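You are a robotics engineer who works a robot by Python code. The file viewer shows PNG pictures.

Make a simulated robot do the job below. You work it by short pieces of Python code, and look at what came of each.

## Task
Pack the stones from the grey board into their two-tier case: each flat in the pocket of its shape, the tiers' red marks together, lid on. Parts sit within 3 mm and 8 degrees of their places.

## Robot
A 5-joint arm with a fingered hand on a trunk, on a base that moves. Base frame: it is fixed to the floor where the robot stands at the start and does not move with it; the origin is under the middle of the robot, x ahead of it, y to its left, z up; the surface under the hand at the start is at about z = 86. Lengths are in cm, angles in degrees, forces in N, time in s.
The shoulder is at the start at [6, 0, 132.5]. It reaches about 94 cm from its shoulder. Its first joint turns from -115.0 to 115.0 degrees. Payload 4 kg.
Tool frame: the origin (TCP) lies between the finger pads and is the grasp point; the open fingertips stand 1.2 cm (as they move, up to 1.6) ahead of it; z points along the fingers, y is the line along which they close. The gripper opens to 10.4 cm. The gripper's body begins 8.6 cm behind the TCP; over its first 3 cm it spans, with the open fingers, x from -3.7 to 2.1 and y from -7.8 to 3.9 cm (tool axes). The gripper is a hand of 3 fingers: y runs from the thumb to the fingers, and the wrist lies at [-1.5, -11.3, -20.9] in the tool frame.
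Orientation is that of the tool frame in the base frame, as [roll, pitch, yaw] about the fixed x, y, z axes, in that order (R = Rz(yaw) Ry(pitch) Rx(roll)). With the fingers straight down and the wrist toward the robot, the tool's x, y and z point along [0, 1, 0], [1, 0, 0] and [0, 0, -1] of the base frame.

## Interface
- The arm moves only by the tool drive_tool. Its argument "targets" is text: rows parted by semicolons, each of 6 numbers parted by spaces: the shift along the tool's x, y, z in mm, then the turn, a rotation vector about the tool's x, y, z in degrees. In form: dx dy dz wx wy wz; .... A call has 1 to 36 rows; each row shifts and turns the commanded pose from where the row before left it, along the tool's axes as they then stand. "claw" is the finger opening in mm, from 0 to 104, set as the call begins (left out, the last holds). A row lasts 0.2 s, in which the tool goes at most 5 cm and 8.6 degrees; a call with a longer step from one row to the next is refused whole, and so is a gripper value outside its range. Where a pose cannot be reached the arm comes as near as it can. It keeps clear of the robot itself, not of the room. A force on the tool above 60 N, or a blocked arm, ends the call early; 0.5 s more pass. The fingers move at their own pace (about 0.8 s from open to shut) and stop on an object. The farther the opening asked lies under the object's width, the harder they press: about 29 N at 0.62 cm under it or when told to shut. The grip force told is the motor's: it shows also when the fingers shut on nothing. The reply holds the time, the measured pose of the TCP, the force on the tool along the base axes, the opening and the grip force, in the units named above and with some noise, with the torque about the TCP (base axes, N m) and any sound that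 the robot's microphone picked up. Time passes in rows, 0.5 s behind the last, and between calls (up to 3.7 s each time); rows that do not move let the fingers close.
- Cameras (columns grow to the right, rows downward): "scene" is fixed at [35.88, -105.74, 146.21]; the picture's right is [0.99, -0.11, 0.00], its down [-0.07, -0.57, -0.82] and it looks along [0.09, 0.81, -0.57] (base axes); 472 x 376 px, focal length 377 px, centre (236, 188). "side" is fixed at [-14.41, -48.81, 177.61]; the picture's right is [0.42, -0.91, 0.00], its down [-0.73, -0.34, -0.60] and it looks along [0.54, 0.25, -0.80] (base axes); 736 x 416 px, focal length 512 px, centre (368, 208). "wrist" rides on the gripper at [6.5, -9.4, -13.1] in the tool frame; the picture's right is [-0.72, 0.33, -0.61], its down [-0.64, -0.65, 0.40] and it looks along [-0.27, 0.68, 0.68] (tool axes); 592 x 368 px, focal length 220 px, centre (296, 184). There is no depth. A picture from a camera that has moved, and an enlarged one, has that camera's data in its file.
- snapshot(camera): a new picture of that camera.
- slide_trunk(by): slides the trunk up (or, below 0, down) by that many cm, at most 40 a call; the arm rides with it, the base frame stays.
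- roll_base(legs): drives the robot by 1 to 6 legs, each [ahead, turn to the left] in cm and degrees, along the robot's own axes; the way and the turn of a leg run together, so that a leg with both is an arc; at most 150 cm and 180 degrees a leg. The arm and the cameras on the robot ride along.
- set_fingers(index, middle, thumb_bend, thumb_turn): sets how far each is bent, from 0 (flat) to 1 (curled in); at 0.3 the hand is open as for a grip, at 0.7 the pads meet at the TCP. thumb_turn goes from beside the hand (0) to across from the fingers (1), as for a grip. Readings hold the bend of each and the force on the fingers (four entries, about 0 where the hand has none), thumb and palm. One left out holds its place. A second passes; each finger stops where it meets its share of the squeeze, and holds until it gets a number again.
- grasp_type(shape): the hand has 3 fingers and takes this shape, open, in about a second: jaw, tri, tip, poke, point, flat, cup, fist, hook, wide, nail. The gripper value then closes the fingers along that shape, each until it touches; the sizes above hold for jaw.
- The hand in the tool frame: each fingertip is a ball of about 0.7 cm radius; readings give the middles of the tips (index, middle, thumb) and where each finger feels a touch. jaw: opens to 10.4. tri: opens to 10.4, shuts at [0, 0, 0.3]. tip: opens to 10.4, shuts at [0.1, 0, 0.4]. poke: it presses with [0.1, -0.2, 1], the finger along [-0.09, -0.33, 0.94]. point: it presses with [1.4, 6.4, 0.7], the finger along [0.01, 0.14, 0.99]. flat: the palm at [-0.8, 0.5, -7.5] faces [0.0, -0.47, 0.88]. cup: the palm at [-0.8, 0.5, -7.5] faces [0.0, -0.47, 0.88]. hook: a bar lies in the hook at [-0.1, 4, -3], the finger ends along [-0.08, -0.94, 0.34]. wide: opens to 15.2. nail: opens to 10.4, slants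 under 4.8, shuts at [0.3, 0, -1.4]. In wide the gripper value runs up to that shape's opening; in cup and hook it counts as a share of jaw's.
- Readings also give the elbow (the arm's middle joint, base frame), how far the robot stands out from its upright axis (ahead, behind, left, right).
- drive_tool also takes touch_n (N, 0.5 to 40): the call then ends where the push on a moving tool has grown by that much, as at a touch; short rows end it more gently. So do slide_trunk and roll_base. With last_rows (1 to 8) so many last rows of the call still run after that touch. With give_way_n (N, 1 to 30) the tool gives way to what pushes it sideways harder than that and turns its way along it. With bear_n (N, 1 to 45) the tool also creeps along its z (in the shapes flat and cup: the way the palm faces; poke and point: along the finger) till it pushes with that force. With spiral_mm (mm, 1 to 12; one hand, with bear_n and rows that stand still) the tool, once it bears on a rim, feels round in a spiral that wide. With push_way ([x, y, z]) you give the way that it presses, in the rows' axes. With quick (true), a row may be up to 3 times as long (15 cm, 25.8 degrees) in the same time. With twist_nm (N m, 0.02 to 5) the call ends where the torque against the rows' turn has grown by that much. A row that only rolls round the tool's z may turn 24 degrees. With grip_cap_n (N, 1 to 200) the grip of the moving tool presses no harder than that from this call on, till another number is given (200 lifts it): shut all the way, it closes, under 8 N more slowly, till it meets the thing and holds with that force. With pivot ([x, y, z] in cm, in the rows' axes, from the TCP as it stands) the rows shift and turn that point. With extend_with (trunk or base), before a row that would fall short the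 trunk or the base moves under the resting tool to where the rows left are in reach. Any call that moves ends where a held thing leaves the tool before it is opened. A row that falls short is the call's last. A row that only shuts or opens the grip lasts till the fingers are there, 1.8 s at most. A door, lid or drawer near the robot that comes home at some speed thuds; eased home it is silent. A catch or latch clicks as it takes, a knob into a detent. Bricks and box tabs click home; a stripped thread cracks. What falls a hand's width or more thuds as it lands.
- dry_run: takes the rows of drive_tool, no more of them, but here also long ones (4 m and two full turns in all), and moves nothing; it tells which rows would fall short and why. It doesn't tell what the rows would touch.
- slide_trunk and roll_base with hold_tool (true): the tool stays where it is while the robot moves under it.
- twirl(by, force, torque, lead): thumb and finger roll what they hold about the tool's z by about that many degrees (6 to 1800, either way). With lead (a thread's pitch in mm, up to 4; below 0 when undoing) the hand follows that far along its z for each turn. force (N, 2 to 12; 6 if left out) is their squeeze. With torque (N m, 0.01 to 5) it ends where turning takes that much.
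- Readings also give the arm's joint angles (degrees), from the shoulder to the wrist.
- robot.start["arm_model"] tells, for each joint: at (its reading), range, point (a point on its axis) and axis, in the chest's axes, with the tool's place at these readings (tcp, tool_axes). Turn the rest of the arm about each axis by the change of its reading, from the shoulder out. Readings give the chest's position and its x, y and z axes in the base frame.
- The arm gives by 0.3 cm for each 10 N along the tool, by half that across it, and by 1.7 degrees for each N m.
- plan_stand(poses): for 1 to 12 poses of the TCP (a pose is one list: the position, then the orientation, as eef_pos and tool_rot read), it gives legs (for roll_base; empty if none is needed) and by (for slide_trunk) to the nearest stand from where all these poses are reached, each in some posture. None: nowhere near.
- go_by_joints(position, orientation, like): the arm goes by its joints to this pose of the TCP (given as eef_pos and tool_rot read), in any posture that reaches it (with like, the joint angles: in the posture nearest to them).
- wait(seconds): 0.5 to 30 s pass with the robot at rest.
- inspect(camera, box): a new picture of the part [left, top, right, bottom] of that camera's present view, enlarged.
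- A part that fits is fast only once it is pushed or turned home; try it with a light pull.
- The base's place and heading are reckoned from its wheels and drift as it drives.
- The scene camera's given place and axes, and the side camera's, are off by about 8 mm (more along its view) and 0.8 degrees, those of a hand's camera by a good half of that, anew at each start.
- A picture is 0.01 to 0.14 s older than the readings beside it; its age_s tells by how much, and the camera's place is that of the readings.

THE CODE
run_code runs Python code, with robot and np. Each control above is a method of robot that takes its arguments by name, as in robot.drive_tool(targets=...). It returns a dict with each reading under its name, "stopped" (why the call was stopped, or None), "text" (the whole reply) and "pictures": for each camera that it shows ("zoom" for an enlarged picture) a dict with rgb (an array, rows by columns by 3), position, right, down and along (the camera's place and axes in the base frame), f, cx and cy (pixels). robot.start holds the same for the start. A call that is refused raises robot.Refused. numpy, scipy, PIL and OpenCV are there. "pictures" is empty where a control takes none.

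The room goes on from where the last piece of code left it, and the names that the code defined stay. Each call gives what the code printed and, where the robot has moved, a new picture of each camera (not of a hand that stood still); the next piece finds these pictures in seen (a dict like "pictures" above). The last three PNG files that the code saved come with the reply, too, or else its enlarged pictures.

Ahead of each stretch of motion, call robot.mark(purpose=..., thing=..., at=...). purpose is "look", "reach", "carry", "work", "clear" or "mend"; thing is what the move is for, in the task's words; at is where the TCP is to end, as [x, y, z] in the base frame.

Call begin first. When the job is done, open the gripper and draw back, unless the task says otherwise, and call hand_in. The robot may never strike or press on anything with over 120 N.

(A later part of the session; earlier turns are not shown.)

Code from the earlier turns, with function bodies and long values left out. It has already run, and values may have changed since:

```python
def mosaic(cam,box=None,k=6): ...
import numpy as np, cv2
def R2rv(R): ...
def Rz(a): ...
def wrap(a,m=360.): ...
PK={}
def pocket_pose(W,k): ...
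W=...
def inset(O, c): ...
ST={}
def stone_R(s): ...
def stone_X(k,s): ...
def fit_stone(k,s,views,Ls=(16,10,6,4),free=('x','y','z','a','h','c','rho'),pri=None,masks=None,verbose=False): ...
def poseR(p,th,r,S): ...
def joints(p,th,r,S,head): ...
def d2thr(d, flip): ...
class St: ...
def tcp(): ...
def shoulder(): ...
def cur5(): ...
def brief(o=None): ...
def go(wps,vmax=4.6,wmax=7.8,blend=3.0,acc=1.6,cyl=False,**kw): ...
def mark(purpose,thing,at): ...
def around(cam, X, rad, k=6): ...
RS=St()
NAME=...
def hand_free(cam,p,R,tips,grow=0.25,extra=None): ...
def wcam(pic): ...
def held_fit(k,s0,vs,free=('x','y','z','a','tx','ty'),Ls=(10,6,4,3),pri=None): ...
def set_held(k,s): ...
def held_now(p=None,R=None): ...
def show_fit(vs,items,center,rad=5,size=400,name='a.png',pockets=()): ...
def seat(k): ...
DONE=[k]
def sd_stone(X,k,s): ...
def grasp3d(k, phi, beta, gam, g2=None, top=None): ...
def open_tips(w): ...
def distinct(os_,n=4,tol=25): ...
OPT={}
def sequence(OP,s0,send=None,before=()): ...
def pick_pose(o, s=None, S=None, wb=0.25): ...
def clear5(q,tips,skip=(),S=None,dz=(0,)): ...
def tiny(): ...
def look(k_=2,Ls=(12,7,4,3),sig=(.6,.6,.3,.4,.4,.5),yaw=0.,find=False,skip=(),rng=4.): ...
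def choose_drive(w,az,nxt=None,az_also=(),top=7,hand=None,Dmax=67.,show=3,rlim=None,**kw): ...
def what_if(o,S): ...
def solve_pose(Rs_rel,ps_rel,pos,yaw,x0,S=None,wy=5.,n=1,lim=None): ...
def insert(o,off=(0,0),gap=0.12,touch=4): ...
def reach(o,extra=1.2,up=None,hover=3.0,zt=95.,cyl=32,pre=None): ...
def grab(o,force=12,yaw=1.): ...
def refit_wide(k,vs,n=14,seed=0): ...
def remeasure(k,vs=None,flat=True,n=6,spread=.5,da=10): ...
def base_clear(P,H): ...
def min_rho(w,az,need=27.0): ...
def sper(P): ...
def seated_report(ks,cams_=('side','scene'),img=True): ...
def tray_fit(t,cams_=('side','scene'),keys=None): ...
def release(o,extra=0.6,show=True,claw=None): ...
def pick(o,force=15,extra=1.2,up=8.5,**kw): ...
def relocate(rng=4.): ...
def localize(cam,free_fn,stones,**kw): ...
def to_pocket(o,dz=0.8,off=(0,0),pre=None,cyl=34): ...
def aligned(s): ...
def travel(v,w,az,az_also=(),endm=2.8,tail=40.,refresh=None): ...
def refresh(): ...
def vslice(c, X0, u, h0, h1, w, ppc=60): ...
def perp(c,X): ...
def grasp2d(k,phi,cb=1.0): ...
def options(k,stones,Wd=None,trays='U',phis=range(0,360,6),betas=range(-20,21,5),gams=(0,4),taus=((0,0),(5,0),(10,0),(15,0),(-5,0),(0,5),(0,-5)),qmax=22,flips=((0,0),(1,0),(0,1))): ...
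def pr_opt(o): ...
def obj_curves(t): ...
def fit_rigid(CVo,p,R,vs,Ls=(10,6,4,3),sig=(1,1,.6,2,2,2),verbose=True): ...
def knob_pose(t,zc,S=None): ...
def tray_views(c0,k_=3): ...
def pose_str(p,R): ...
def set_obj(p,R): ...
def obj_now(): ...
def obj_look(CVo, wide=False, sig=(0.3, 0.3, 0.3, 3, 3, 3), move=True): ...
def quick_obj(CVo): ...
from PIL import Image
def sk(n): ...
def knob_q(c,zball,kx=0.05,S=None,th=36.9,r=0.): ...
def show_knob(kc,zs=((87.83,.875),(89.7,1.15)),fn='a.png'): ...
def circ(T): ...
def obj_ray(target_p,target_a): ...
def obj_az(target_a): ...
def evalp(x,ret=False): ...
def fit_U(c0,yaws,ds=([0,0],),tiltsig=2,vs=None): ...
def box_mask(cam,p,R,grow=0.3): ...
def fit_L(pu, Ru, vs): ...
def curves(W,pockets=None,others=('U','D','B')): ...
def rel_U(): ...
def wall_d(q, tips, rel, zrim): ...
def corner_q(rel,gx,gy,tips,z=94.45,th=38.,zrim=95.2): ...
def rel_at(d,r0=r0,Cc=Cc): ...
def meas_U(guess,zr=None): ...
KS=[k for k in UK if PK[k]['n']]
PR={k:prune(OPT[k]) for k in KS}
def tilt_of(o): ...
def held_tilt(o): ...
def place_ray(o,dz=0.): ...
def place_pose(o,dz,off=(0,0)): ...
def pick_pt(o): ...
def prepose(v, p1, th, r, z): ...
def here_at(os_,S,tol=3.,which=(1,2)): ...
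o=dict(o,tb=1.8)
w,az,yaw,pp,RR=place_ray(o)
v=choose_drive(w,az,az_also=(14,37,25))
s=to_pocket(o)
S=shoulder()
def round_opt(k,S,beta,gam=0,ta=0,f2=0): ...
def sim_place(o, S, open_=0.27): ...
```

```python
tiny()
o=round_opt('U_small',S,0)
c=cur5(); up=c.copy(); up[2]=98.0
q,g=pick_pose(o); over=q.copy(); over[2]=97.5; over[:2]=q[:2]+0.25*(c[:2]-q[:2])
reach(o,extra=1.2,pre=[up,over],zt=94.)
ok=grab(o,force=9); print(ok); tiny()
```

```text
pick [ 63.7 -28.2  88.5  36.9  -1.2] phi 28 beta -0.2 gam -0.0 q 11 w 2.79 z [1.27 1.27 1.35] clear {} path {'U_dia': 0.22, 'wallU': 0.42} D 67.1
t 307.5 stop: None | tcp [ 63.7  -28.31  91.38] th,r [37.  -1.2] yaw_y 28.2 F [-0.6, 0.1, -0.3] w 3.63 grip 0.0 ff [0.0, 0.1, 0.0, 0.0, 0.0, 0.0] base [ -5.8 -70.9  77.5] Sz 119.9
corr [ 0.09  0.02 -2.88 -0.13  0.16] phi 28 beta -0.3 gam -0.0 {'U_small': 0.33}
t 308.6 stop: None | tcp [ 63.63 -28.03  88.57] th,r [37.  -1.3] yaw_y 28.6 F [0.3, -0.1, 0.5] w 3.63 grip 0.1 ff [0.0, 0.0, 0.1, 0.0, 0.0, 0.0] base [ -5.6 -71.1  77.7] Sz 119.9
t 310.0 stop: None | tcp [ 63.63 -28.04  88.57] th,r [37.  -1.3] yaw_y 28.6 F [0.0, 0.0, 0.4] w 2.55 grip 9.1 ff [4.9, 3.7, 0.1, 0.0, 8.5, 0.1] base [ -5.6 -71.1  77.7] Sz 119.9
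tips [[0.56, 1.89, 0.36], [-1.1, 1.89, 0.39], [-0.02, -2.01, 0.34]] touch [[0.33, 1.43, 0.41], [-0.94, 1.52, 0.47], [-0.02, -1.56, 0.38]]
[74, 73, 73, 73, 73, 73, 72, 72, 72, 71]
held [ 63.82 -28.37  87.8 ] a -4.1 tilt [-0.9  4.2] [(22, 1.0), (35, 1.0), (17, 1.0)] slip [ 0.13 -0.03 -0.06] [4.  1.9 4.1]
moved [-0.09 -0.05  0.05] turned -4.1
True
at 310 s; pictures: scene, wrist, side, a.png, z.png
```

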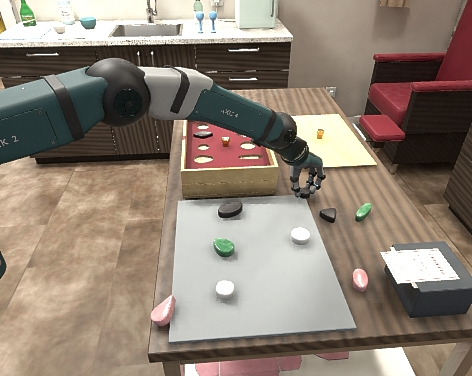

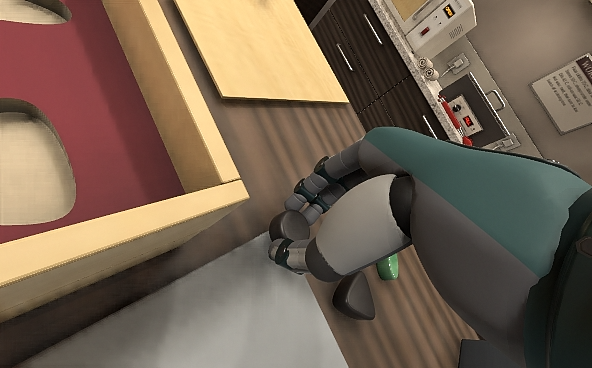

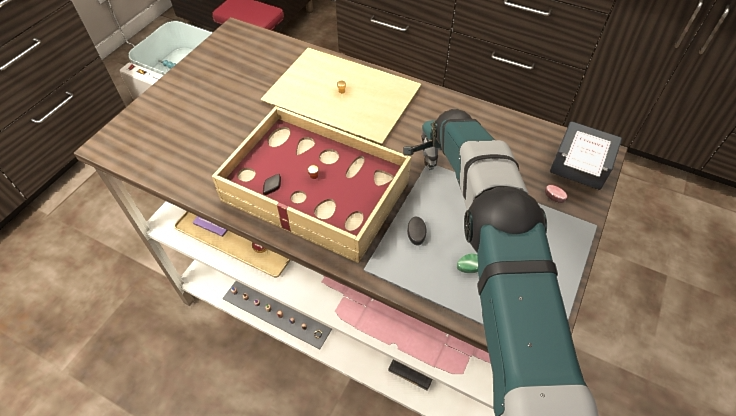

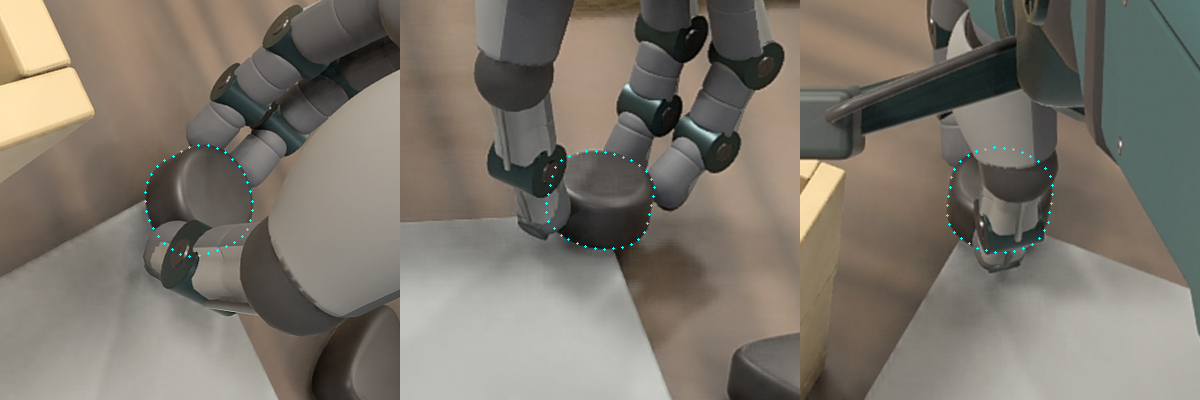

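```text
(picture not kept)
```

```python
tiny()
def upw(z=99.0):
    c=cur5(); c[2]=z; return c
def aligned(s): return np.linalg.norm(RS.err[0])<0.45 and abs(RS.err[1])<4.5 and min(f for n,f in s['fit'] if n>10)>.75
s=to_pocket(o,pre=[upw()])
if aligned(s):
    insert(o)
    if RS.short<0.3: release(o,claw=round(RS.g['w']*10+5))
tiny()
```

```text
[23, 22, 22, 22, 22, 22, 22, 21, 20, 19]
held [ 63.91 -28.41  87.6 ] a -7.2 tilt [4.9 9.2] [(23, 1.0)] slip [-0.08  0.06  0.21] [1.9 7.2 3.3]
hover [ 38.6  -7.2  94.   43.6 -13.8] err [-0.  0.  0.] path {} in {} depth 0.19 D 59.1
t 313.3 stop: None | tcp [38.8  -7.28 94.17] th,r [ 43.6 -13.5] yaw_y 63.7 F [-0.2, 0.2, -0.7] w 2.55 grip 8.4 ff [4.9, 3.8, 0.0, 0.0, 8.5, 0.0] base [ -5.6 -71.2  77.7] Sz 119.9
[51, 51, 51, 51, 50, 44, 44, 41, 38, 38]
held [39.27 -7.25 93.53] a 7.0 tilt [-1.4 -7.6] [(21, 1.0), (24, 1.0), (9, 0.67)] slip [ 0.11 -0.07 -0.25] [-0.1 -9.1 19.9]
to pocket [-0.15  0.01] yaw 0.0
insert [-0.05  0.03 -1.26 -2.95 10.57] err [-0.  0.  0.] depth 0.08 {}
t 315.2 stop: None | tcp [38.9  -7.12 93.03] th,r [40.8 -2.9] yaw_y 54.7 F [-1.2, 0.4, -0.6] w 2.55 grip 9.1 ff [4.9, 3.9, 0.0, 0.0, 8.4, 0.1] base [ -5.5 -71.2  77.7] Sz 119.9
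reached dz 0.10 dF [-1.   0.2  0.1]
t 316.2 stop: None | tcp [38.94 -7.06 93.07] th,r [40.8 -2.9] yaw_y 54.7 F [0.7, -0.2, 0.5] w 3.12 grip 0.1 ff [0.0, 0.0, 0.1, 0.0, 0.0, 0.0] base [ -5.5 -71.2  77.7] Sz 119.9
[[0.6, 2.26, 0.4], [-1.01, 2.31, 0.53], [0.02, -2.35, 0.24]]
at 316 s; pictures: scene, wrist, side, a.png, z.png
```

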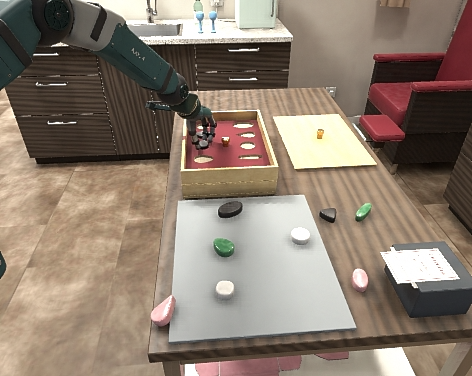

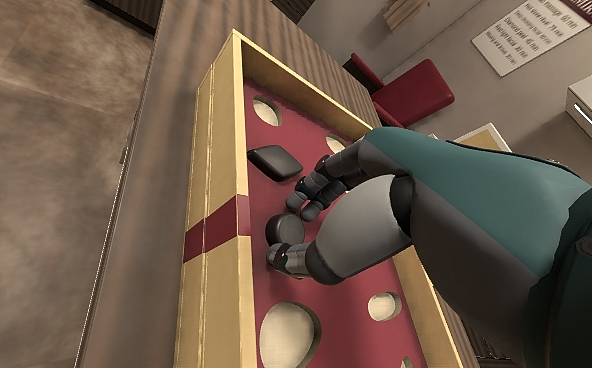

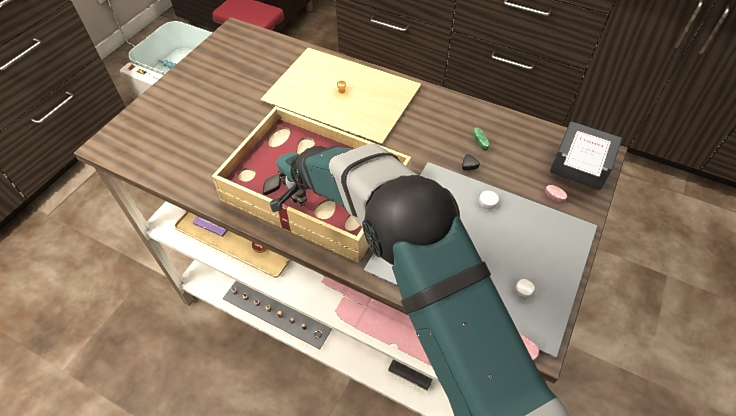

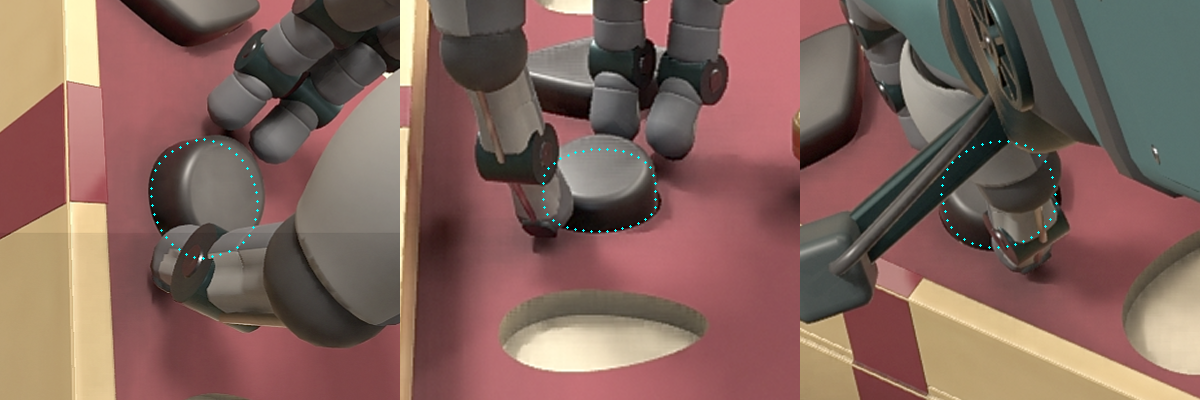

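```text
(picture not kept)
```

```python
tiny()
k='U_small'; c0=ST[k]['p']; cw_=wcam(mosaic('wrist',[240,180,340,280],k=6)); vs=[cw_,around('scene',c0,3.5),around('side',c0,3.5)]
Image.fromarray(np.hstack([cv2.resize(x.rgb,(int(x.rgb.shape[1]*520/x.rgb.shape[0]),520),interpolation=cv2.INTER_CUBIC) for x in vs])).save('b.png')
tiny()
```

```text
at 316 s; pictures: z.png
```

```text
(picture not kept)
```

```python
tiny()
import os
print(os.getcwd())
im=np.hstack([cv2.resize(x.rgb,(int(x.rgb.shape[1]*520/x.rgb.shape[0]),520),interpolation=cv2.INTER_CUBIC) for x in vs])
Image.fromarray(np.clip((im/255.)**0.7*255,0,255).astype(np.uint8)).save('c.png')
seated_report(['U_dia'])
```

```text
/workdir/runs/start0
U_dia off [ 0.07 -0.04 -0.06] yaw 3.7 tilt [0.2 3. ] [(34, 1.0), (30, 0.6)]
at 316 s; pictures: z.png
```

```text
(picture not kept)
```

View /workdir/runs/start0/c.png

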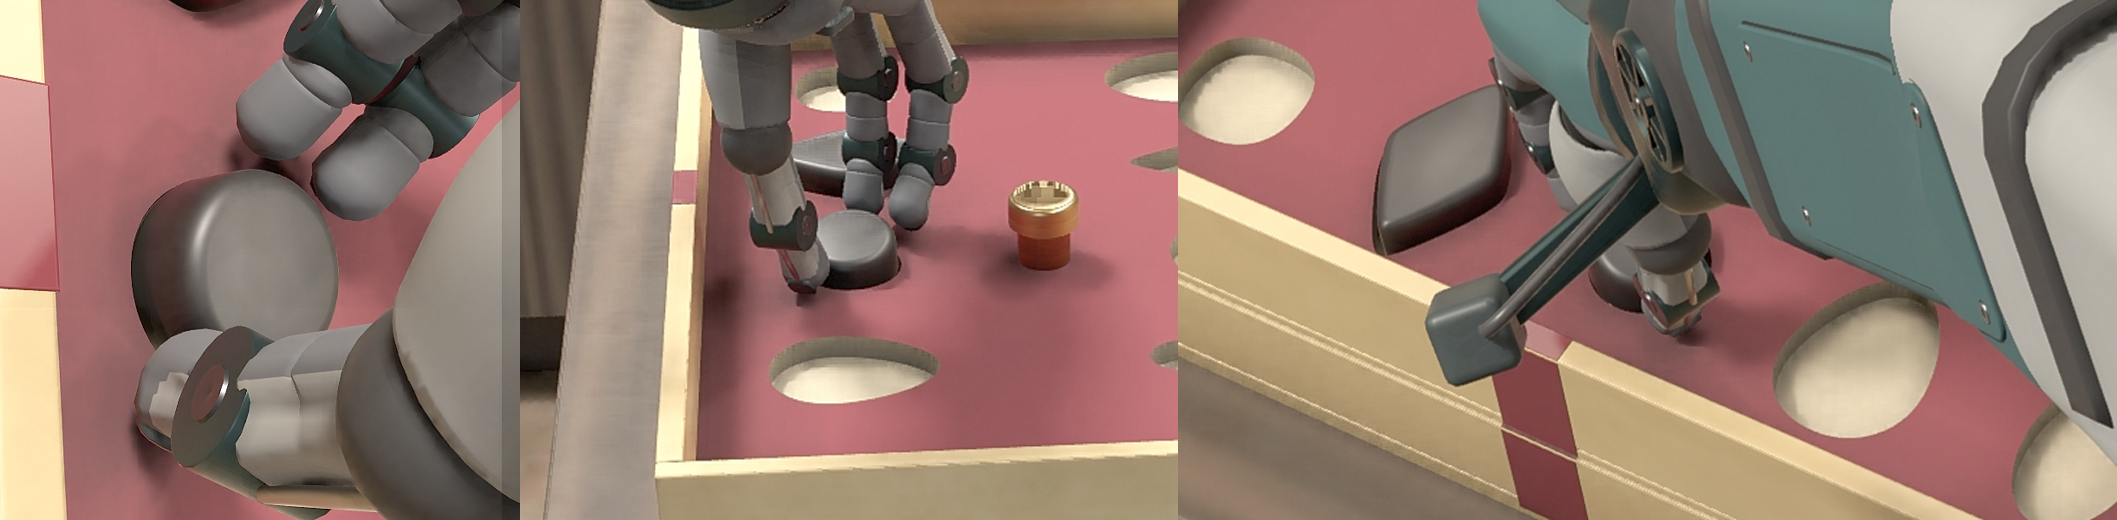

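```python
def fit_in_pocket(k,cams_=('wrist','scene','side'),n=8,show=True,loc=True):
    if loc: look()
    s0=seat(k); s0['a']=ST[k]['a']; s0.pop('fit',None); c0=s0['p']; p,R=tcp(); vs=[]; ms=[]
    for c in cams_:
        if c=='wrist':
            cw_=wcam(robot.snapshot(camera='wrist')['pictures']['wrist']); uv=np.clip(cw_.proj(c0),[20,20],[570,350]); rr=min(80,5*220/np.linalg.norm(c0-cw_.p))
            cam=wcam(mosaic('wrist',[uv[0]-rr,uv[1]-rr,uv[0]+rr,uv[1]+rr],k=3))
        else: cam=around(c,c0,4.5)
        hf=hand_free(cam,p,R,RS.tips)
        def m(P,c=cam,hf=hf):
            Q=(c.onz(P,W['Uz'])-[W['Ux'],W['Uy'],0])@Rz(W['Ua']); cen=c.proj(c0+[0,0,s0['h']/2]); up=c.proj(c0+[0,0,2.5])-cen; up/=np.linalg.norm(up); d=P-cen; d/=np.linalg.norm(d,axis=1,keepdims=True)
            return hf(P)&(d@up>-0.1)&(np.abs(Q[:,0])<W['hx']-W['wall']-.1)&(np.abs(Q[:,1])<W['hy']-W['wall']-.1)
        vs.append(cam); ms.append(m)
    rs=np.random.RandomState(0); res=[]; fr=['x','y','z','tx','ty']+(['a'] if PK[k]['n'] else [])
    for i in range(n):
        s=dict(s0)
        if i: t=rs.randn(2)*7; s['tilt']=t; s['p']=c0+[0,0,np.radians(np.linalg.norm(t))*1.5]
        s=fit_stone(k,s,vs,Ls=(12,8,5,3),free=fr,pri=dict(x=.25,y=.25,z=.3,tx=6,ty=6,a=4),masks=ms); res.append((sum(a*b for a,b in s['fit'])-.15*np.linalg.norm(s['tilt']),s))
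    s=max(res,key=lambda r:r[0])[1]; print(k,'off',(s['p']-c0).round(2),'yaw %.1f'%(s['a']-s0['a']),'tilt',s['tilt'].round(1),s['fit'],[round(r[0]) for r in res])
    if show: show_fit(vs,[(k,s)],c0,rad=4.5)
    return s
tiny()
s=fit_in_pocket('U_small',cams_=('wrist','scene'))
p,R=tcp(); print(R.T@(s['p']-p), R.T@(seat('U_small')['p']-p))
print([round(float(sd_stone((p+R@T)[None],'U_small',s)[0])-.7,2) for T in RS.tips]); tiny()
```

```text
U_small off [0.01 0.05 0.29] yaw 0.0 tilt [6.6 1. ] [(12, 1.0), (8, 1.0)] [18, 15, 15, 17, 16, 16, 15, 19]
[-0.21 -0.06  1.16] [-0.22 -0.13  1.45]
[0.27, 0.26, 0.13]
at 316 s; pictures: a.png, z.png
```

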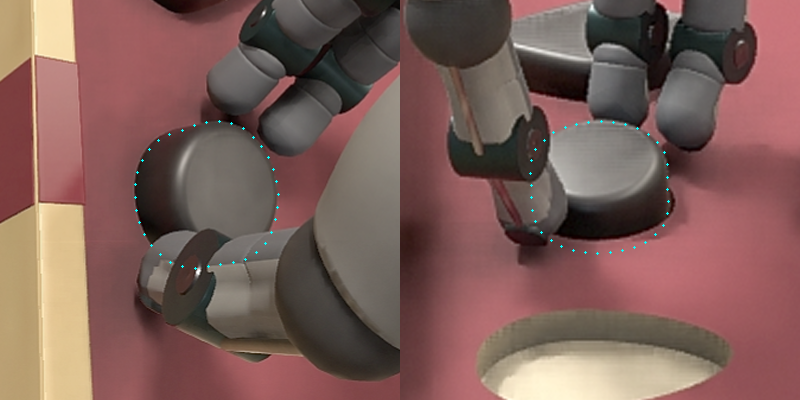

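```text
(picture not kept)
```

```python
tiny()
c=cur5(); u=np.array([np.cos(np.radians(68)),np.sin(np.radians(68))])
a=c+[-.15*u[0],-.15*u[1],.45,0,0]; b=c+[-.95*u[0],-.95*u[1],.25,0,0]
mark('mend',NAME['U_small'],b[:3])
r=go([a,b],vmax=0.35,acc=0.3,blend=.15,touch_n=4); brief()
s=fit_in_pocket('U_small',cams_=('wrist','scene')); tiny()
```

```text
t 317.5 stop: None | tcp [38.55 -8.07 93.35] th,r [40.8 -3.1] yaw_y 54.6 F [0.3, 0.4, -0.6] w 3.19 grip 0.2 ff [0.2, 0.0, 0.1, 0.0, 0.0, 0.1] base [ -5.6 -71.2  77.7] Sz 119.9
U_small off [-0.04  0.01  0.03] yaw 0.0 tilt [ 0.  -0.1] [(7, 1.0)] [7, 4, 1, 4, 5, 6, 5, 5]
at 318 s; pictures: scene, wrist, side, a.png, z.png
```

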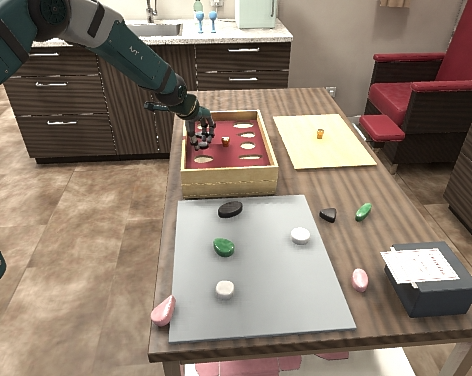

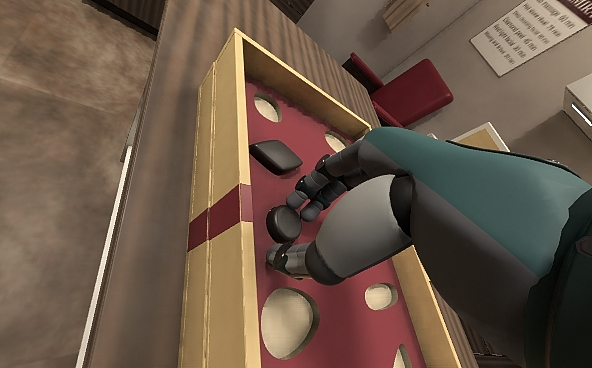

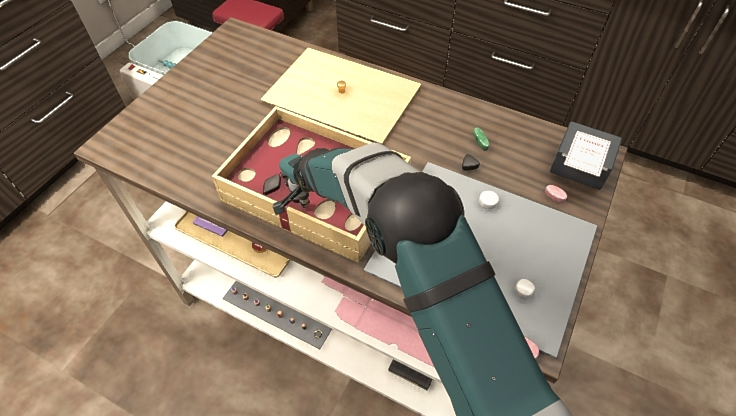

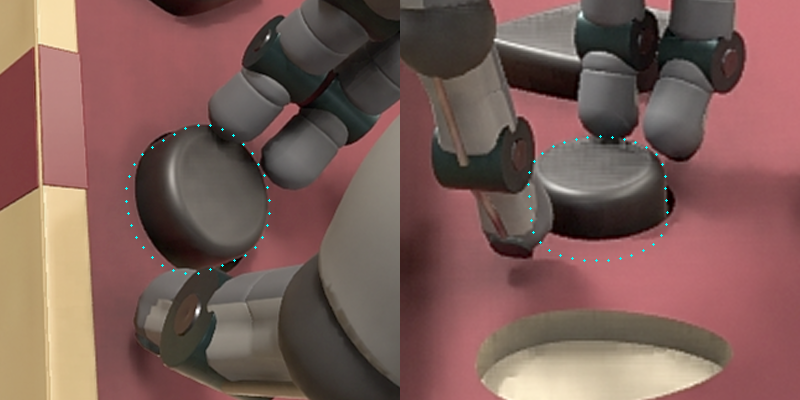

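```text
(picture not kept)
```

```python
tiny()
def look_held(k,fixed=True,find=False,yaw=0.,sig=(.6,.6,.3,.4,.4,.5),loc=True):
    if loc:
        cz,inl=look(find=find,yaw=yaw,sig=sig); assert inl>0.55
    p,R=tcp(); cz=wcam(mosaic('wrist',[200,140,395,330],k=3)); vs=[cz]
    if fixed: vs+=[around('scene',p,4.5),around('side',p,4.5)]
    s0=held_now(); pri=dict(tx=3,ty=3,z=.15) if fixed else dict(tx=.7,ty=.7,z=.04,x=.15,y=.15)
    s=held_fit(k,s0,vs,Ls=(9,5,3),pri=pri); sc=lambda s: sum(n*f for n,f in s['fit']); tot=sum(n for n,f in s['fit'])
    if sc(s)<0.86*tot:
        s2=refit_wide(k,vs,8)
        if sc(s2)>sc(s)+max(3,.06*tot): s=s2
    old=RS.held; set_held(k,s)
    print('held',s['p'].round(2),'a %.1f'%s['a'],'tilt',s['tilt'].round(1),s['fit'],'slip',(RS.held['p']-old['p']).round(2),R2rv(RS.held['R']@old['R'].T).round(1))
    return s,vs
def out_and_over(o,z=98.6):
    c=cur5(); up=c.copy(); up[2]=z; q,g=pick_pose(o); over=q.copy(); over[2]=z-.5; d=c[:2]-q[:2]; over[:2]=q[:2]+min(4,.25*np.linalg.norm(d))*d/np.linalg.norm(d)
    return [up,over]
o=round_opt('U_round',shoulder(),6)
reach(o,extra=1.2,pre=out_and_over(o),zt=94.)
seated_report(['U_dia','U_small'])
ok=grab(o,force=10); print(ok); tiny()
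```

```text
pick [ 58.4 -44.1  88.6  37.5 -10.7] phi 26 beta 6.5 gam 0.0 q 10 w 3.99 z [1.2  1.39 1.35] clear {} path {'U_small': 0.87} D 55.7
t 320.8 stop: None | tcp [ 58.27 -44.03  91.22] th,r [ 37.  -10.5] yaw_y 26.4 F [-0.2, 0.1, -0.9] w 5.1 grip 0.1 ff [0.1, 0.1, 0.1, 0.0, 0.1, 0.0] base [ -5.6 -71.   77.7] Sz 119.9
U_dia off [ 0.05 -0.11  0.04] yaw 0.0 tilt [-0.7 -0.1] [(34, 0.97), (32, 1.0)]
U_small off [-0.05  0.06 -0.02] yaw 0.0 tilt [ 1.4 -0.5] [(32, 1.0), (29, 1.0)]
corr [ 0.41 -0.08 -2.82  0.47 -0.6 ] phi 26 beta 6.7 gam 0.0 {'U_round': 0.51}
t 321.8 stop: None | tcp [ 58.44 -44.03  88.44] th,r [ 37.5 -10.8] yaw_y 26.1 F [0.3, -0.5, 0.1] w 5.1 grip 0.1 ff [0.0, 0.0, 0.1, 0.1, 0.0, 0.0] base [ -6.  -70.7  77.5] Sz 119.9
t 323.4 stop: None | tcp [ 58.43 -44.04  88.45] th,r [ 37.5 -10.8] yaw_y 26.1 F [-0.2, -0.5, -0.4] w 3.53 grip 9.6 ff [6.1, 3.5, 0.1, 0.1, 10.1, 0.1] base [ -6.  -70.7  77.5] Sz 119.9
tips [[0.58, 2.49, 0.43], [-1.2, 2.33, 0.4], [-0.03, -2.58, 0.27]] touch [[0.46, 2.06, 0.41], [-0.86, 1.88, 0.36], [0.04, -2.14, 0.31]]
held [ 58.54 -44.11  87.79] a 0.0 tilt [-1.1  0.5] [(28, 1.0), (41, 0.95), (24, 0.96)] slip [0.04 0.08 0.05] [ 0.9 -0.8 -0.1]
moved [0.08 0.03 0.02] turned 0.0
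True
at 323 s; pictures: scene, wrist, side, a.png, z.png
```

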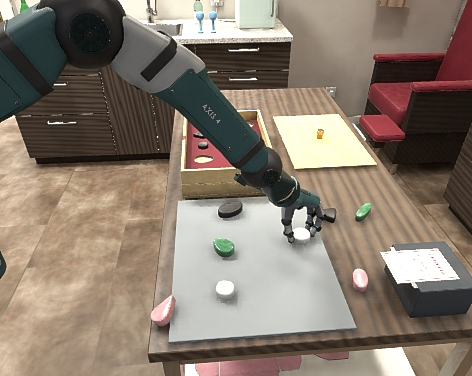

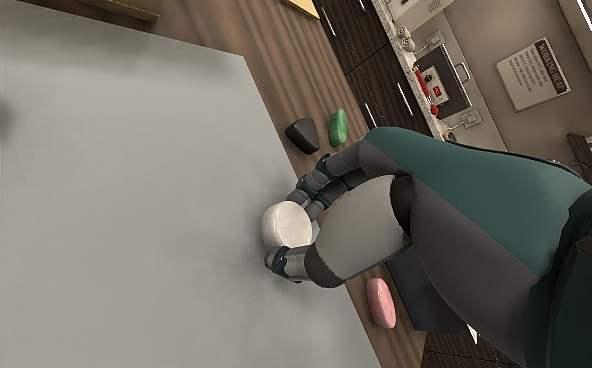

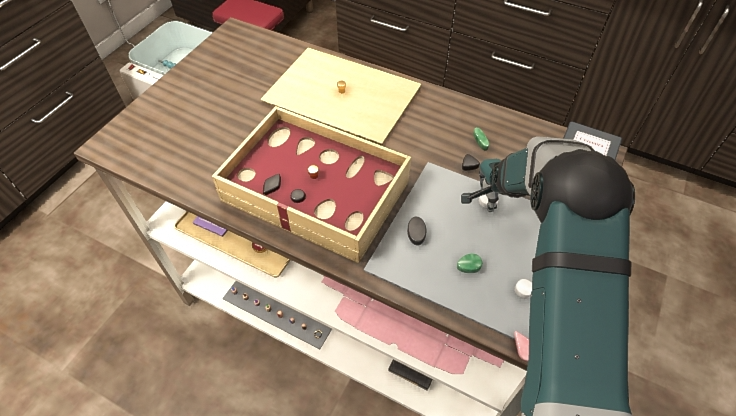

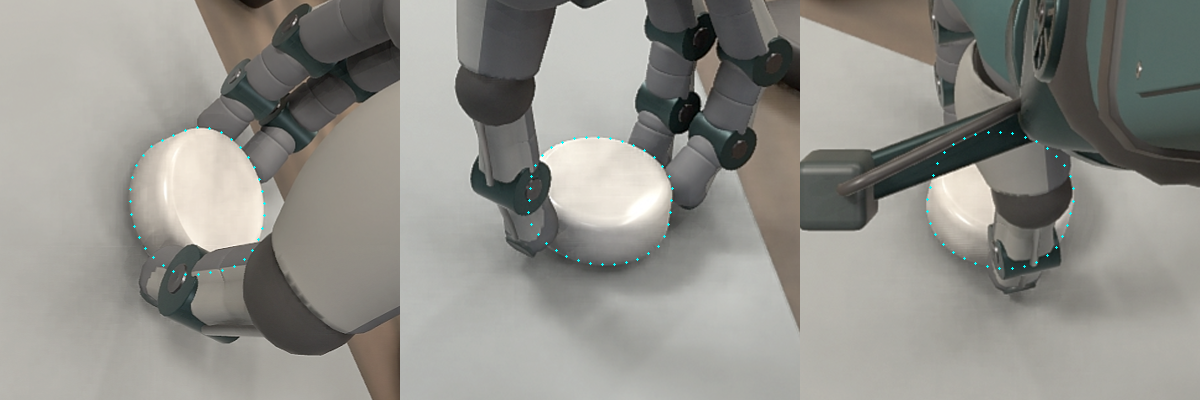

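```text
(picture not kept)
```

```python
tiny()
def rise_toward(o,z=99.0,f=0.25):
    c=cur5(); q,e=place_pose(o,0.8); a=c.copy(); a[2]+=2.0; b=c+f*(q-c); b[2]=z; return [a,b]
def finish(o,s,gap=0.04,claw=None,off=(0,0)):
    if not aligned(s): print('NOT ALIGNED'); return False
    insert(o,gap=gap,off=off)
    if RS.short>0.3: print('SHORT'); return False
    release(o,claw=claw or round(RS.g['w']*10+4)); return True
s=to_pocket(o,pre=rise_toward(o))
finish(o,s); tiny()
```

```text
held [ 58.54 -44.11  87.79] a 0.0 tilt [-1.1  0.5] [(28, 1.0)] slip [-0.  0.  0.] [ 0. -0. -0.]
hover [52.  -7.8 93.8 39.9 -9.2] err [ 1.2 -1.1  0. ] path {} in {'wallU': 0.89} depth 0.23 D 68.4
t 326.6 stop: None | tcp [52.06 -7.72 93.76] th,r [39.8 -9.3] yaw_y 52.1 F [0.9, -0.9, -1.2] w 3.51 grip 9.3 ff [6.2, 3.8, 0.1, 0.0, 9.9, 0.1] base [ -6.  -70.7  77.5] Sz 119.9
held [52.17 -7.8  92.93] a 25.9 tilt [ 2.  -0.6] [(28, 0.79), (29, 0.97), (25, 0.92)] slip [-0.01  0.   -0.02] [-0.5  0.8  0.1]
to pocket [-0.02  0.02] yaw 0.0
insert [-0.04  0.01 -0.85  0.46 -1.2 ] err [ 1.7 -1.6  0. ] depth 0.29 {'wallU': 1.06}
t 327.7 stop: None | tcp [51.84 -7.76 92.84] th,r [ 40.5 -10.7] yaw_y 53.3 F [-0.5, 0.3, 0.2] w 3.51 grip 10.1 ff [6.3, 3.8, 0.1, 0.0, 10.5, 0.1] base [ -6.  -70.8  77.5] Sz 119.9
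reached dz 0.07 dF [-1.4  1.2  1.4]
t 328.6 stop: None | tcp [51.85 -7.78 92.85] th,r [ 40.6 -10.6] yaw_y 53.2 F [0.9, 0.4, -0.1] w 4.22 grip 0.1 ff [0.1, 0.1, 0.0, 0.0, 0.7, 0.1] base [ -6.  -70.8  77.5] Sz 119.9
[[0.77, 2.91, 0.45], [-1.05, 2.87, 0.4], [-0.04, -2.98, 0.3]]
at 329 s; pictures: scene, wrist, side, a.png, z.png
```

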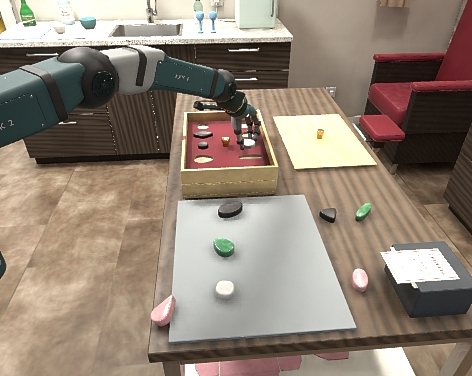

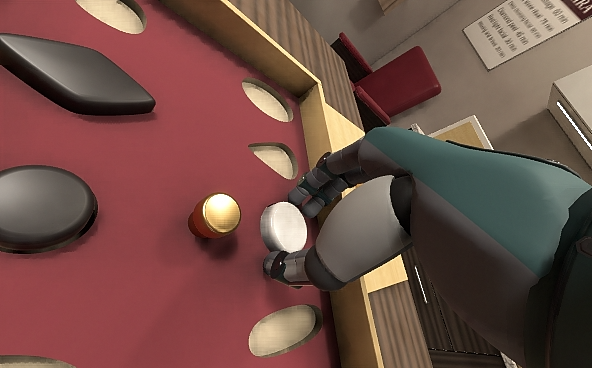

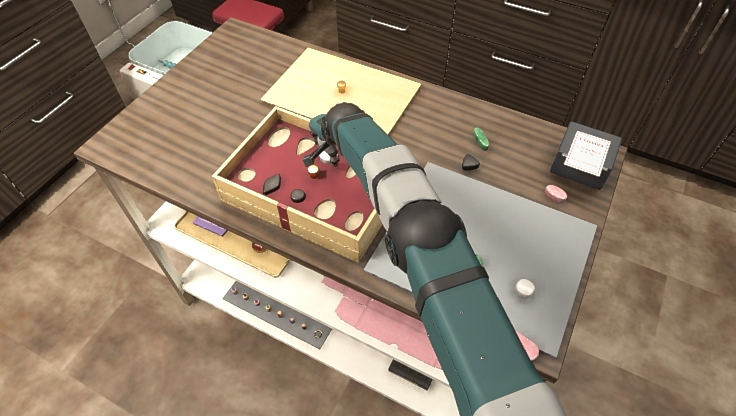

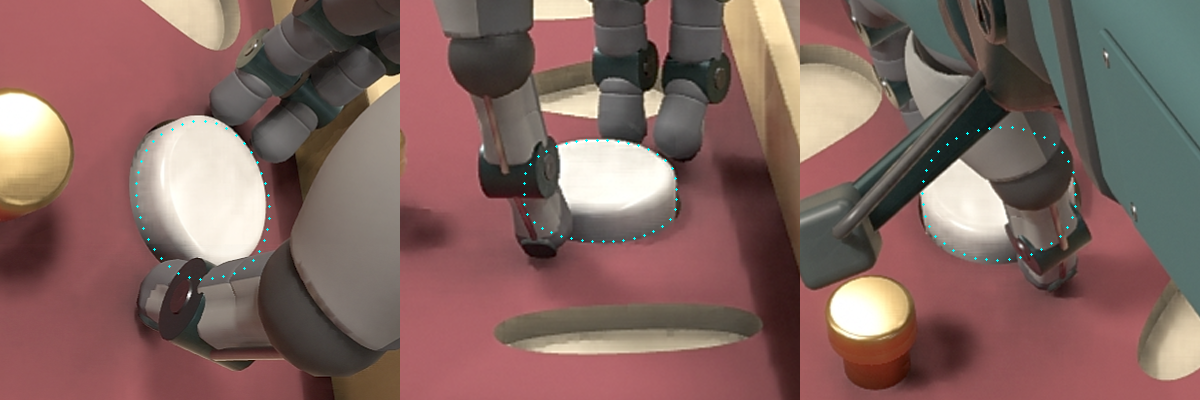

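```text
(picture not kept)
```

```python
tiny()
S=shoulder(); print(S)
seen_=set()
for x in here_at(OPT['U_tri'],S,tol=7,which=(1,)):
    d=x['w2'][:2]-S[:2]; e2=wrap(np.degrees(np.arctan2(d[1],d[0]))-x['az2']); key=(x['phi'],x['beta'],x['ta'])
    if abs(e2)>9 or key in seen_ or x['f1'] or x['f2'] or x['q']>15.5 or x['gam']: continue
    seen_.add(key); pr_opt(x); print('    ',sim_place(x,S))
    if len(seen_)>5: break
rest=[k for k in KS if k not in DONE]
sq,tot=sequence({k:PR[k] for k in rest},sper(S[:2]),send=sper(np.array([3,-19.]))); print(tot)
for o_ in sq: pr_opt(o_)
```

```text
[ -4.67 -64.99 119.91]
U_tri c2.3 phi270 b-6 g0 t-5,0 q11 du0.7 w4.0 in0.32 hi-0.01 f00 az14/35 r57/48 m1.27(U_long)/0.24(wallU) [  2. -55.] [  1. -58.]
     {'q': array([ 67.6, -36.2,  87.7,  38. ,  16. ]), 'qq': 11, 'beta': np.float64(-9.8), 'c1': {'U_long': 1.16}, 'D1': np.float64(66.7), 'q2': array([ 51.2, -20.8,  93. ,  42.8,  10.2]), 'err': array([-2.4, -1.7, -0.1]), 'depth': np.float64(0.22), 'c2': {'wallU': 0.26}, 'D2': np.float64(58.0), 'q6': 1}
U_tri c2.5 phi276 b-6 g0 t-5,0 q13 du0.4 w3.9 in0.33 hi-0.02 f00 az20/41 r60/54 m1.30(U_long)/0.24(wallU) [  1. -63.] [  1. -67.]
     {'q': array([ 67.8, -36.4,  87.8,  37.4,   9.5]), 'qq': 13, 'beta': np.float64(-5.8), 'c1': {}, 'D1': np.float64(67.1), 'q2': array([ 51.3, -21. ,  93. ,  42.2,   3.7]), 'err': array([-2.6, -1.9, -0.1]), 'depth': np.float64(0.27), 'c2': {'wallU': 0.37}, 'D2': np.float64(58.4), 'q6': 2}
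U_tri c2.6 phi282 b0 g0 t-5,0 q15 du0.3 w3.9 in0.33 hi-0.02 f00 az18/40 r60/54 m1.60(U_long)/0.24(wallU) [  1. -60.] [  1. -65.]
     {'q': array([ 67.8, -36.5,  87.8,  37. ,   2. ]), 'qq': 15, 'beta': np.float64(-1.2), 'c1': {}, 'D1': np.float64(67.4), 'q2': array([ 51.4, -21. ,  93. ,  41.8,  -3.7]), 'err': array([-3. , -2.1, -0.1]), 'depth': np.float64(0.3), 'c2': {'wallU': 0.33}, 'D2': np.float64(58.7), 'q6': 3}
U_tri c2.6 phi282 b0 g0 t0,-5 q15 du0.3 w3.9 in0.50 hi-0.20 f00 az18/33 r60/49 m1.60(U_long)/0.32(wallU) [  1. -60.] [  1. -55.]
     {'q': array([ 67.8, -36.5,  87.8,  37. ,   2. ]), 'qq': 15, 'beta': np.float64(-1.2), 'c1': {}, 'D1': np.float64(67.4), 'q2': array([ 51.5, -20.9,  92.8,  36.8,  -3.4]), 'err': array([-2.6, -1.9, -0.1]), 'depth': np.float64(0.38), 'c2': {'wallU': 0.18}, 'D2': np.float64(60.5), 'q6': 12}
U_tri c3.9 phi270 b-12 g0 t-5,0 q11 du0.7 w4.0 in0.27 hi0.03 f00 az22/42 r60/54 m1.15(U_long)/0.07(wallU) [  1. -66.] [  1. -68.]
     {'q': array([ 67.6, -36.2,  87.7,  38.3,  17.2]), 'qq': 10, 'beta': np.float64(-10.6), 'c1': {'U_long': 1.11}, 'D1': np.float64(66.6), 'q2': array([ 51.2, -20.8,  93. ,  43. ,  11.3]), 'err': array([-2.3, -1.6, -0.1]), 'depth': np.float64(0.2), 'c2': {'wallU': 0.23}, 'D2': np.float64(57.9), 'q6': 0}
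U_tri c4.3 phi264 b-12 g0 t-5,0 q9 du0.7 w4.0 in0.27 hi0.03 f00 az16/36 r57/49 m1.02(U_long)/0.02(wallU) [  2. -58.] [  1. -60.]
     {'q': array([ 67.6, -36.2,  87.7,  39.4,  23.6]), 'qq': 9, 'beta': np.float64(-14.7), 'c1': {'U_long': 0.91}, 'D1': np.float64(66.0), 'q2': array([ 51.2, -20.8,  93. ,  44. ,  17.5]), 'err': array([-2.1, -1.5, -0.1]), 'depth': np.float64(0.15), 'c2': {'wallU': 0.06}, 'D2': np.float64(57.4), 'q6': -2}
46.346086154729846
U_tri c2.5 phi276 b-6 g0 t-5,0 q13 du0.4 w3.9 in0.33 hi-0.02 f00 az20/41 r60/54 m1.30(U_long)/0.24(wallU) [  1. -63.] [  1. -67.]
U_oval c4.3 phi6 b-6 g0 t5,0 q12 du0.1 w6.3 in0.29 hi0.22 f01 az39/13 r44/60 m3.47(wallU)/0.12(wallU) [  2. -70.] [ 4. -3.]
U_sq c2.4 phi300 b-12 g0 t-5,0 q12 du0.1 w3.5 in0.27 hi-0.01 f00 az-60/42 r55/38 m5.41(U_egg)/0.35(wallU) [ 4. -0.] [  3. -30.]
U_tear c2.7 phi60 b6 g4 t0,-5 q10 du-0.3 w3.4 in0.27 hi0.12 f00 az-54/42 r28/58 m9.19(U_sq)/0.41(wallU) [  3. -29.] [  2. -47.]
U_egg c3.4 phi240 b6 g0 t0,-5 q12 du-0.0 w3.9 in0.54 hi-0.17 f01 az1/43 r28/62 m8.59(U_oval)/1.08(wallU) [  2. -47.] [  2. -48.]
U_ell c2.3 phi6 b6 g0 t0,0 q14 du0.1 w4.6 in0.40 hi-0.40 f00 az70/-4 r26/24 m1.80(card)/0.19(wallU) [ 55. -93.] [  3. -19.]
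U_long c5.3 phi288 b-12 g0 t0,5 q18 du0.1 w2.4 in0.36 hi0.15 f00 az-14/-53 r63/60 m3.20(U_tri)/2.73(wallU) [  3. -21.] [ 6. 42.]
at 329 s; pictures: z.png
```

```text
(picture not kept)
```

```python
def draw_grasps(os_,fn='a.png'):
    ims=[]
    for x in os_:
        im=np.full((300,300,3),255,np.uint8); k=x['k']; f=lambda P: tuple((np.array([150+P[0]*28,150-P[1]*28])).round().astype(int))
        O=inset(PK[k]['O'],ST[k]['c']); cv2.polylines(im,[np.array([f(P) for P in O])],True,(0,0,0),1)
        for T,col in zip(x['tips'],((255,0,0),(0,160,0),(0,0,255))): cv2.circle(im,f(x['pg']+x['Rg']@T),int(.55*28),col,1)
        cv2.line(im,f(x['pg']-4*x['Rg'][:,1]),f(x['pg']+4*x['Rg'][:,1]),(180,180,180),1); cv2.putText(im,f"{k} {x['phi']:.0f} q{x['q']:.0f}",(5,15),0,.5,(0,0,0)); ims.append(im)
    while len(ims)%4: ims.append(np.full((300,300,3),255,np.uint8))
    Image.fromarray(np.vstack([np.hstack(ims[i:i+4]) for i in range(0,len(ims),4)])).save(fn)
draw_grasps(sq)
```

```text
at 329 s; pictures: a.png
```

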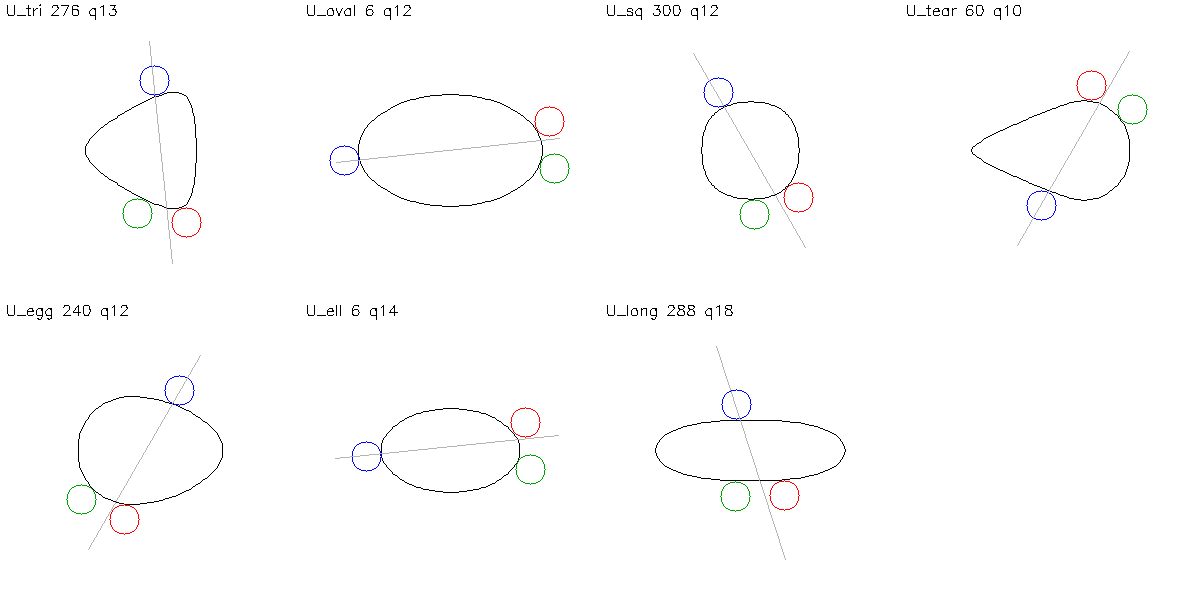

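```python
for y in (-14,-19,-24,-30):
    S_=np.array([2.5,y,120.]); print('== y',y)
    for x in [x for x in here_at(OPT['U_tri'],S_,tol=3.5) if not x['f1'] and not x['f2']][:3]: pr_opt(x)
for k in ('U_oval','U_ell','U_egg'):
    print(k)
    for x in distinct([x for x in OPT[k] if x['q']<=10.5],n=6,tol=20): pr_opt(x)
```

```text
== y -14
U_tri c3.1 phi258 b12 g0 t0,-5 q8 du0.6 w4.0 in0.27 hi0.03 f00 az-21/-6 r57/36 m1.29(U_long)/0.11(wallU) [  3. -12.] [  3. -16.]
U_tri c26.4 phi270 b18 g0 t15,0 q11 du0.7 w4.0 in-0.17 hi1.08 f00 az-16/-5 r55/41 m1.68(U_long)/-0.39(wallU) [  3. -17.] [  3. -15.]
U_tri c46.7 phi258 b12 g0 t15,0 q8 du0.6 w4.0 in-0.01 hi0.91 f00 az-21/-8 r57/42 m1.29(U_long)/-0.86(wallU) [  3. -12.] [  3. -13.]
== y -19
U_tri c3.0 phi264 b12 g0 t0,-5 q9 du0.7 w4.0 in0.25 hi0.04 f00 az-15/0 r55/36 m1.41(U_long)/0.25(wallU) [  3. -19.] [  3. -21.]
U_tri c3.2 phi228 b-12 g0 t0,-5 q7 du-0.3 w3.9 in0.48 hi-0.18 f00 az-20/-5 r55/36 m2.00(U_long)/0.03(wallU) [  3. -16.] [  3. -19.]
U_tri c5.4 phi270 b18 g0 t0,-5 q11 du0.7 w4.0 in0.08 hi0.21 f00 az-16/0 r55/35 m1.68(U_long)/0.57(wallU) [  3. -17.] [  3. -20.]
== y -24
U_tri c3.3 phi270 b12 g0 t0,-5 q11 du0.7 w4.0 in0.25 hi0.04 f00 az-9/6 r54/36 m1.60(U_long)/0.43(wallU) [  3. -26.] [  3. -26.]
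U_tri c3.6 phi258 b6 g0 t0,-5 q8 du0.6 w4.0 in0.43 hi-0.13 f00 az-13/1 r55/36 m1.25(U_long)/0.00(wallU) [  3. -22.] [  3. -22.]
U_tri c5.3 phi276 b18 g0 t0,-5 q13 du0.4 w3.9 in0.11 hi0.19 f00 az-10/6 r54/36 m1.75(U_long)/0.70(wallU) [  3. -25.] [  3. -25.]
== y -30
U_tri c3.3 phi276 b12 g0 t0,-5 q13 du0.4 w3.9 in0.28 hi0.02 f00 az-3/12 r54/38 m1.66(U_long)/0.54(wallU) [  3. -33.] [  3. -31.]
U_tri c5.2 phi258 b0 g0 t0,-5 q8 du0.6 w4.0 in0.47 hi-0.18 f00 az-6/9 r54/38 m1.17(U_long)/-0.10(wallU) [  2. -31.] [  3. -29.]
U_tri c5.4 phi282 b18 g0 t0,-5 q15 du0.3 w3.9 in0.13 hi0.17 f00 az-4/12 r53/36 m1.95(U_dia)/0.89(wallU) [  3. -32.] [  3. -30.]
U_oval
U_oval c6.0 phi90 b0 g0 t10,0 q4 du0.1 w3.8 in0.30 hi0.27 f00 az115/-92 r57/62 m1.57(wallU)/-0.13(wallU) [ 74. -94.] [54. 76.]
U_oval c6.1 phi276 b0 g0 t10,0 q6 du0.1 w3.9 in0.30 hi0.29 f00 az-59/-86 r62/63 m2.15(wallU)/-0.12(wallU) [ 5. 29.] [47. 76.]
U_oval c8.4 phi282 b-12 g0 t10,0 q8 du0.1 w4.0 in0.07 hi0.53 f00 az-38/-60 r36/64 m3.15(wallU)/-0.04(wallU) [ 4. -5.] [14. 68.]
U_oval c10.9 phi102 b-12 g0 t10,0 q8 du0.1 w4.0 in0.07 hi0.53 f10 az-38/-60 r65/64 m1.47(wallU)/-0.04(wallU) [4. 1.] [14. 68.]
U_oval c56.5 phi78 b18 g0 t0,-5 q7 du0.1 w4.0 in0.27 hi0.24 f00 az81/48 r48/62 m1.63(wallU)/-1.08(wallU) [ 34. -92.] [  2. -50.]
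U_ell
U_ell c15.6 phi258 b-12 g0 t10,0 q8 du0.0 w2.9 in0.04 hi0.39 f00 az-15/96 r54/64 m-0.34(card)/0.11(wallU) [  2. -43.] [ 49. -93.]
U_ell c32.7 phi264 b6 g4 t5,0 q5 du0.1 w2.9 in0.05 hi0.15 f00 az-33/72 r66/64 m-0.81(card)/-0.07(wallU) [  3. -17.] [ 16. -90.]
U_ell c32.9 phi258 b12 g4 t5,0 q8 du0.0 w2.9 in-0.00 hi0.22 f10 az133/56 r58/56 m-0.85(card)/0.03(wallU) [ 99. -92.] [  3. -74.]
U_ell c53.0 phi282 b-12 g0 t0,-5 q8 du0.1 w3.0 in0.47 hi-0.10 f00 az9/109 r54/66 m-0.99(card)/-0.54(wallU) [  2. -70.] [ 66. -94.]
U_ell c53.3 phi78 b12 g4 t5,0 q8 du0.0 w2.9 in-0.00 hi0.22 f00 az133/56 r37/56 m-1.34(card)/0.03(wallU) [ 99. -92.] [  3. -74.]
U_ell c87.6 phi276 b-12 g0 t15,0 q7 du0.1 w2.9 in-0.02 hi0.63 f00 az3/-63 r54/58 m-0.87(card)/-1.10(wallU) [  1. -63.] [ 5. 36.]
U_egg
U_egg c1.2 phi294 b-6 g0 t0,0 q10 du-0.1 w3.9 in0.36 hi-0.36 f00 az70/-60 r37/51 m5.43(U_sq)/2.04(wallU) [ 27. -92.] [ 6. 40.]
U_egg c2.9 phi78 b12 g0 t0,0 q6 du0.4 w3.7 in0.25 hi-0.25 f10 az11/60 r52/59 m6.19(U_sq)/2.02(wallU) [  1. -53.] [  3. -75.]
U_egg c3.5 phi246 b12 g0 t0,-5 q9 du-0.2 w3.8 in0.41 hi-0.03 f01 az-1/42 r28/62 m8.05(U_oval)/1.47(wallU) [  2. -45.] [  2. -48.]
U_egg c3.9 phi78 b-12 g0 t-5,0 q6 du0.4 w3.7 in0.27 hi0.01 f10 az42/90 r61/64 m6.75(U_sq)/3.13(wallU) [  4. -76.] [ 40. -93.]
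U_egg c5.1 phi66 b18 g0 t0,-5 q9 du0.2 w3.9 in0.19 hi0.19 f10 az-8/36 r52/31 m6.81(U_sq)/1.09(wallU) [  2. -41.] [  2. -39.]
U_egg c13.1 phi186 b12 g0 t-5,0 q8 du0.2 w5.0 in0.22 hi0.17 f01 az-61/-10 r63/50 m5.97(U_sq)/-0.30(wallU) [ 5. 20.] [ 4. -7.]
at 329 s; pictures: none, as the robot has not moved
```

```python
tiny()
o=sq[0]
reach(o,extra=1.1,pre=out_and_over(o),zt=93.5)
seated_report(['U_round'])
ok=grab(o,force=9); print(ok); what_if(o,shoulder()); tiny()
```

```text
pick [ 67.8 -36.4  87.8  37.4   9.5] phi 276 beta -5.8 gam -0.0 q 13 w 3.93 z [1.33 1.16 1.35] clear {} path {'U_round': 0.65, 'wallU': 0.92} D 67.1
t 331.5 stop: None | tcp [ 67.52 -36.42  90.72] th,r [37.1  9.3] yaw_y 12.7 F [-0.4, 0.2, 0.0] w 4.94 grip 0.0 ff [0.0, 0.0, 0.0, 0.0, 0.0, 0.0] base [ -6.  -70.8  77.5] Sz 119.9
U_round off [-0.01  0.05  0.02] yaw 0.0 tilt [0.  0.2] [(34, 1.0), (32, 1.0)]
corr [ 0.15  0.07 -3.03  0.34  0.34] phi 276 beta -5.8 gam -0.0 {'U_tri': 0.5}
t 332.7 stop: None | tcp [ 68.   -36.45  87.86] th,r [37.6  9.5] yaw_y 12.5 F [0.2, -0.4, 1.2] w 4.94 grip 0.0 ff [0.1, 0.0, 0.0, 0.1, 0.0, 0.0] base [ -5.9 -70.9  77.5] Sz 119.9
t 334.1 stop: None | tcp [ 68.01 -36.46  87.83] th,r [37.6  9.7] yaw_y 12.3 F [-0.4, 0.0, 0.2] w 3.23 grip 6.5 ff [4.5, 1.5, 0.0, 0.0, 6.3, 0.0] base [ -5.9 -70.9  77.5] Sz 119.9
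tips [[0.66, 2.28, 0.39], [-1.07, 1.87, 0.37], [-0.1, -2.82, 0.3]] touch [[0.42, 1.72, 0.46], [-0.9, 1.36, 0.39], [0.0, -2.3, 0.35]]
held [ 67.66 -36.75  86.93] a 95.1 tilt [-0.1  0.2] [(26, 0.96), (45, 0.98), (33, 0.97)] slip [-0.14  0.   -0.01] [ 0.1 -0.1  1.4]
moved [-0.07  0.01 -0.03] turned -1.4
True
q [ 51.6 -20.8  92.6  37.5   2.6] err [-3.5 -2.5 -0.1] {'wallU': -0.08} {'q1': -36.8, 'q2': 58.9, 'q4': 72.8, 'q6': 10.8, 'q7': 2.6, 'D': 60.3}
at 334 s; pictures: scene, wrist, side, a.png, z.png
```

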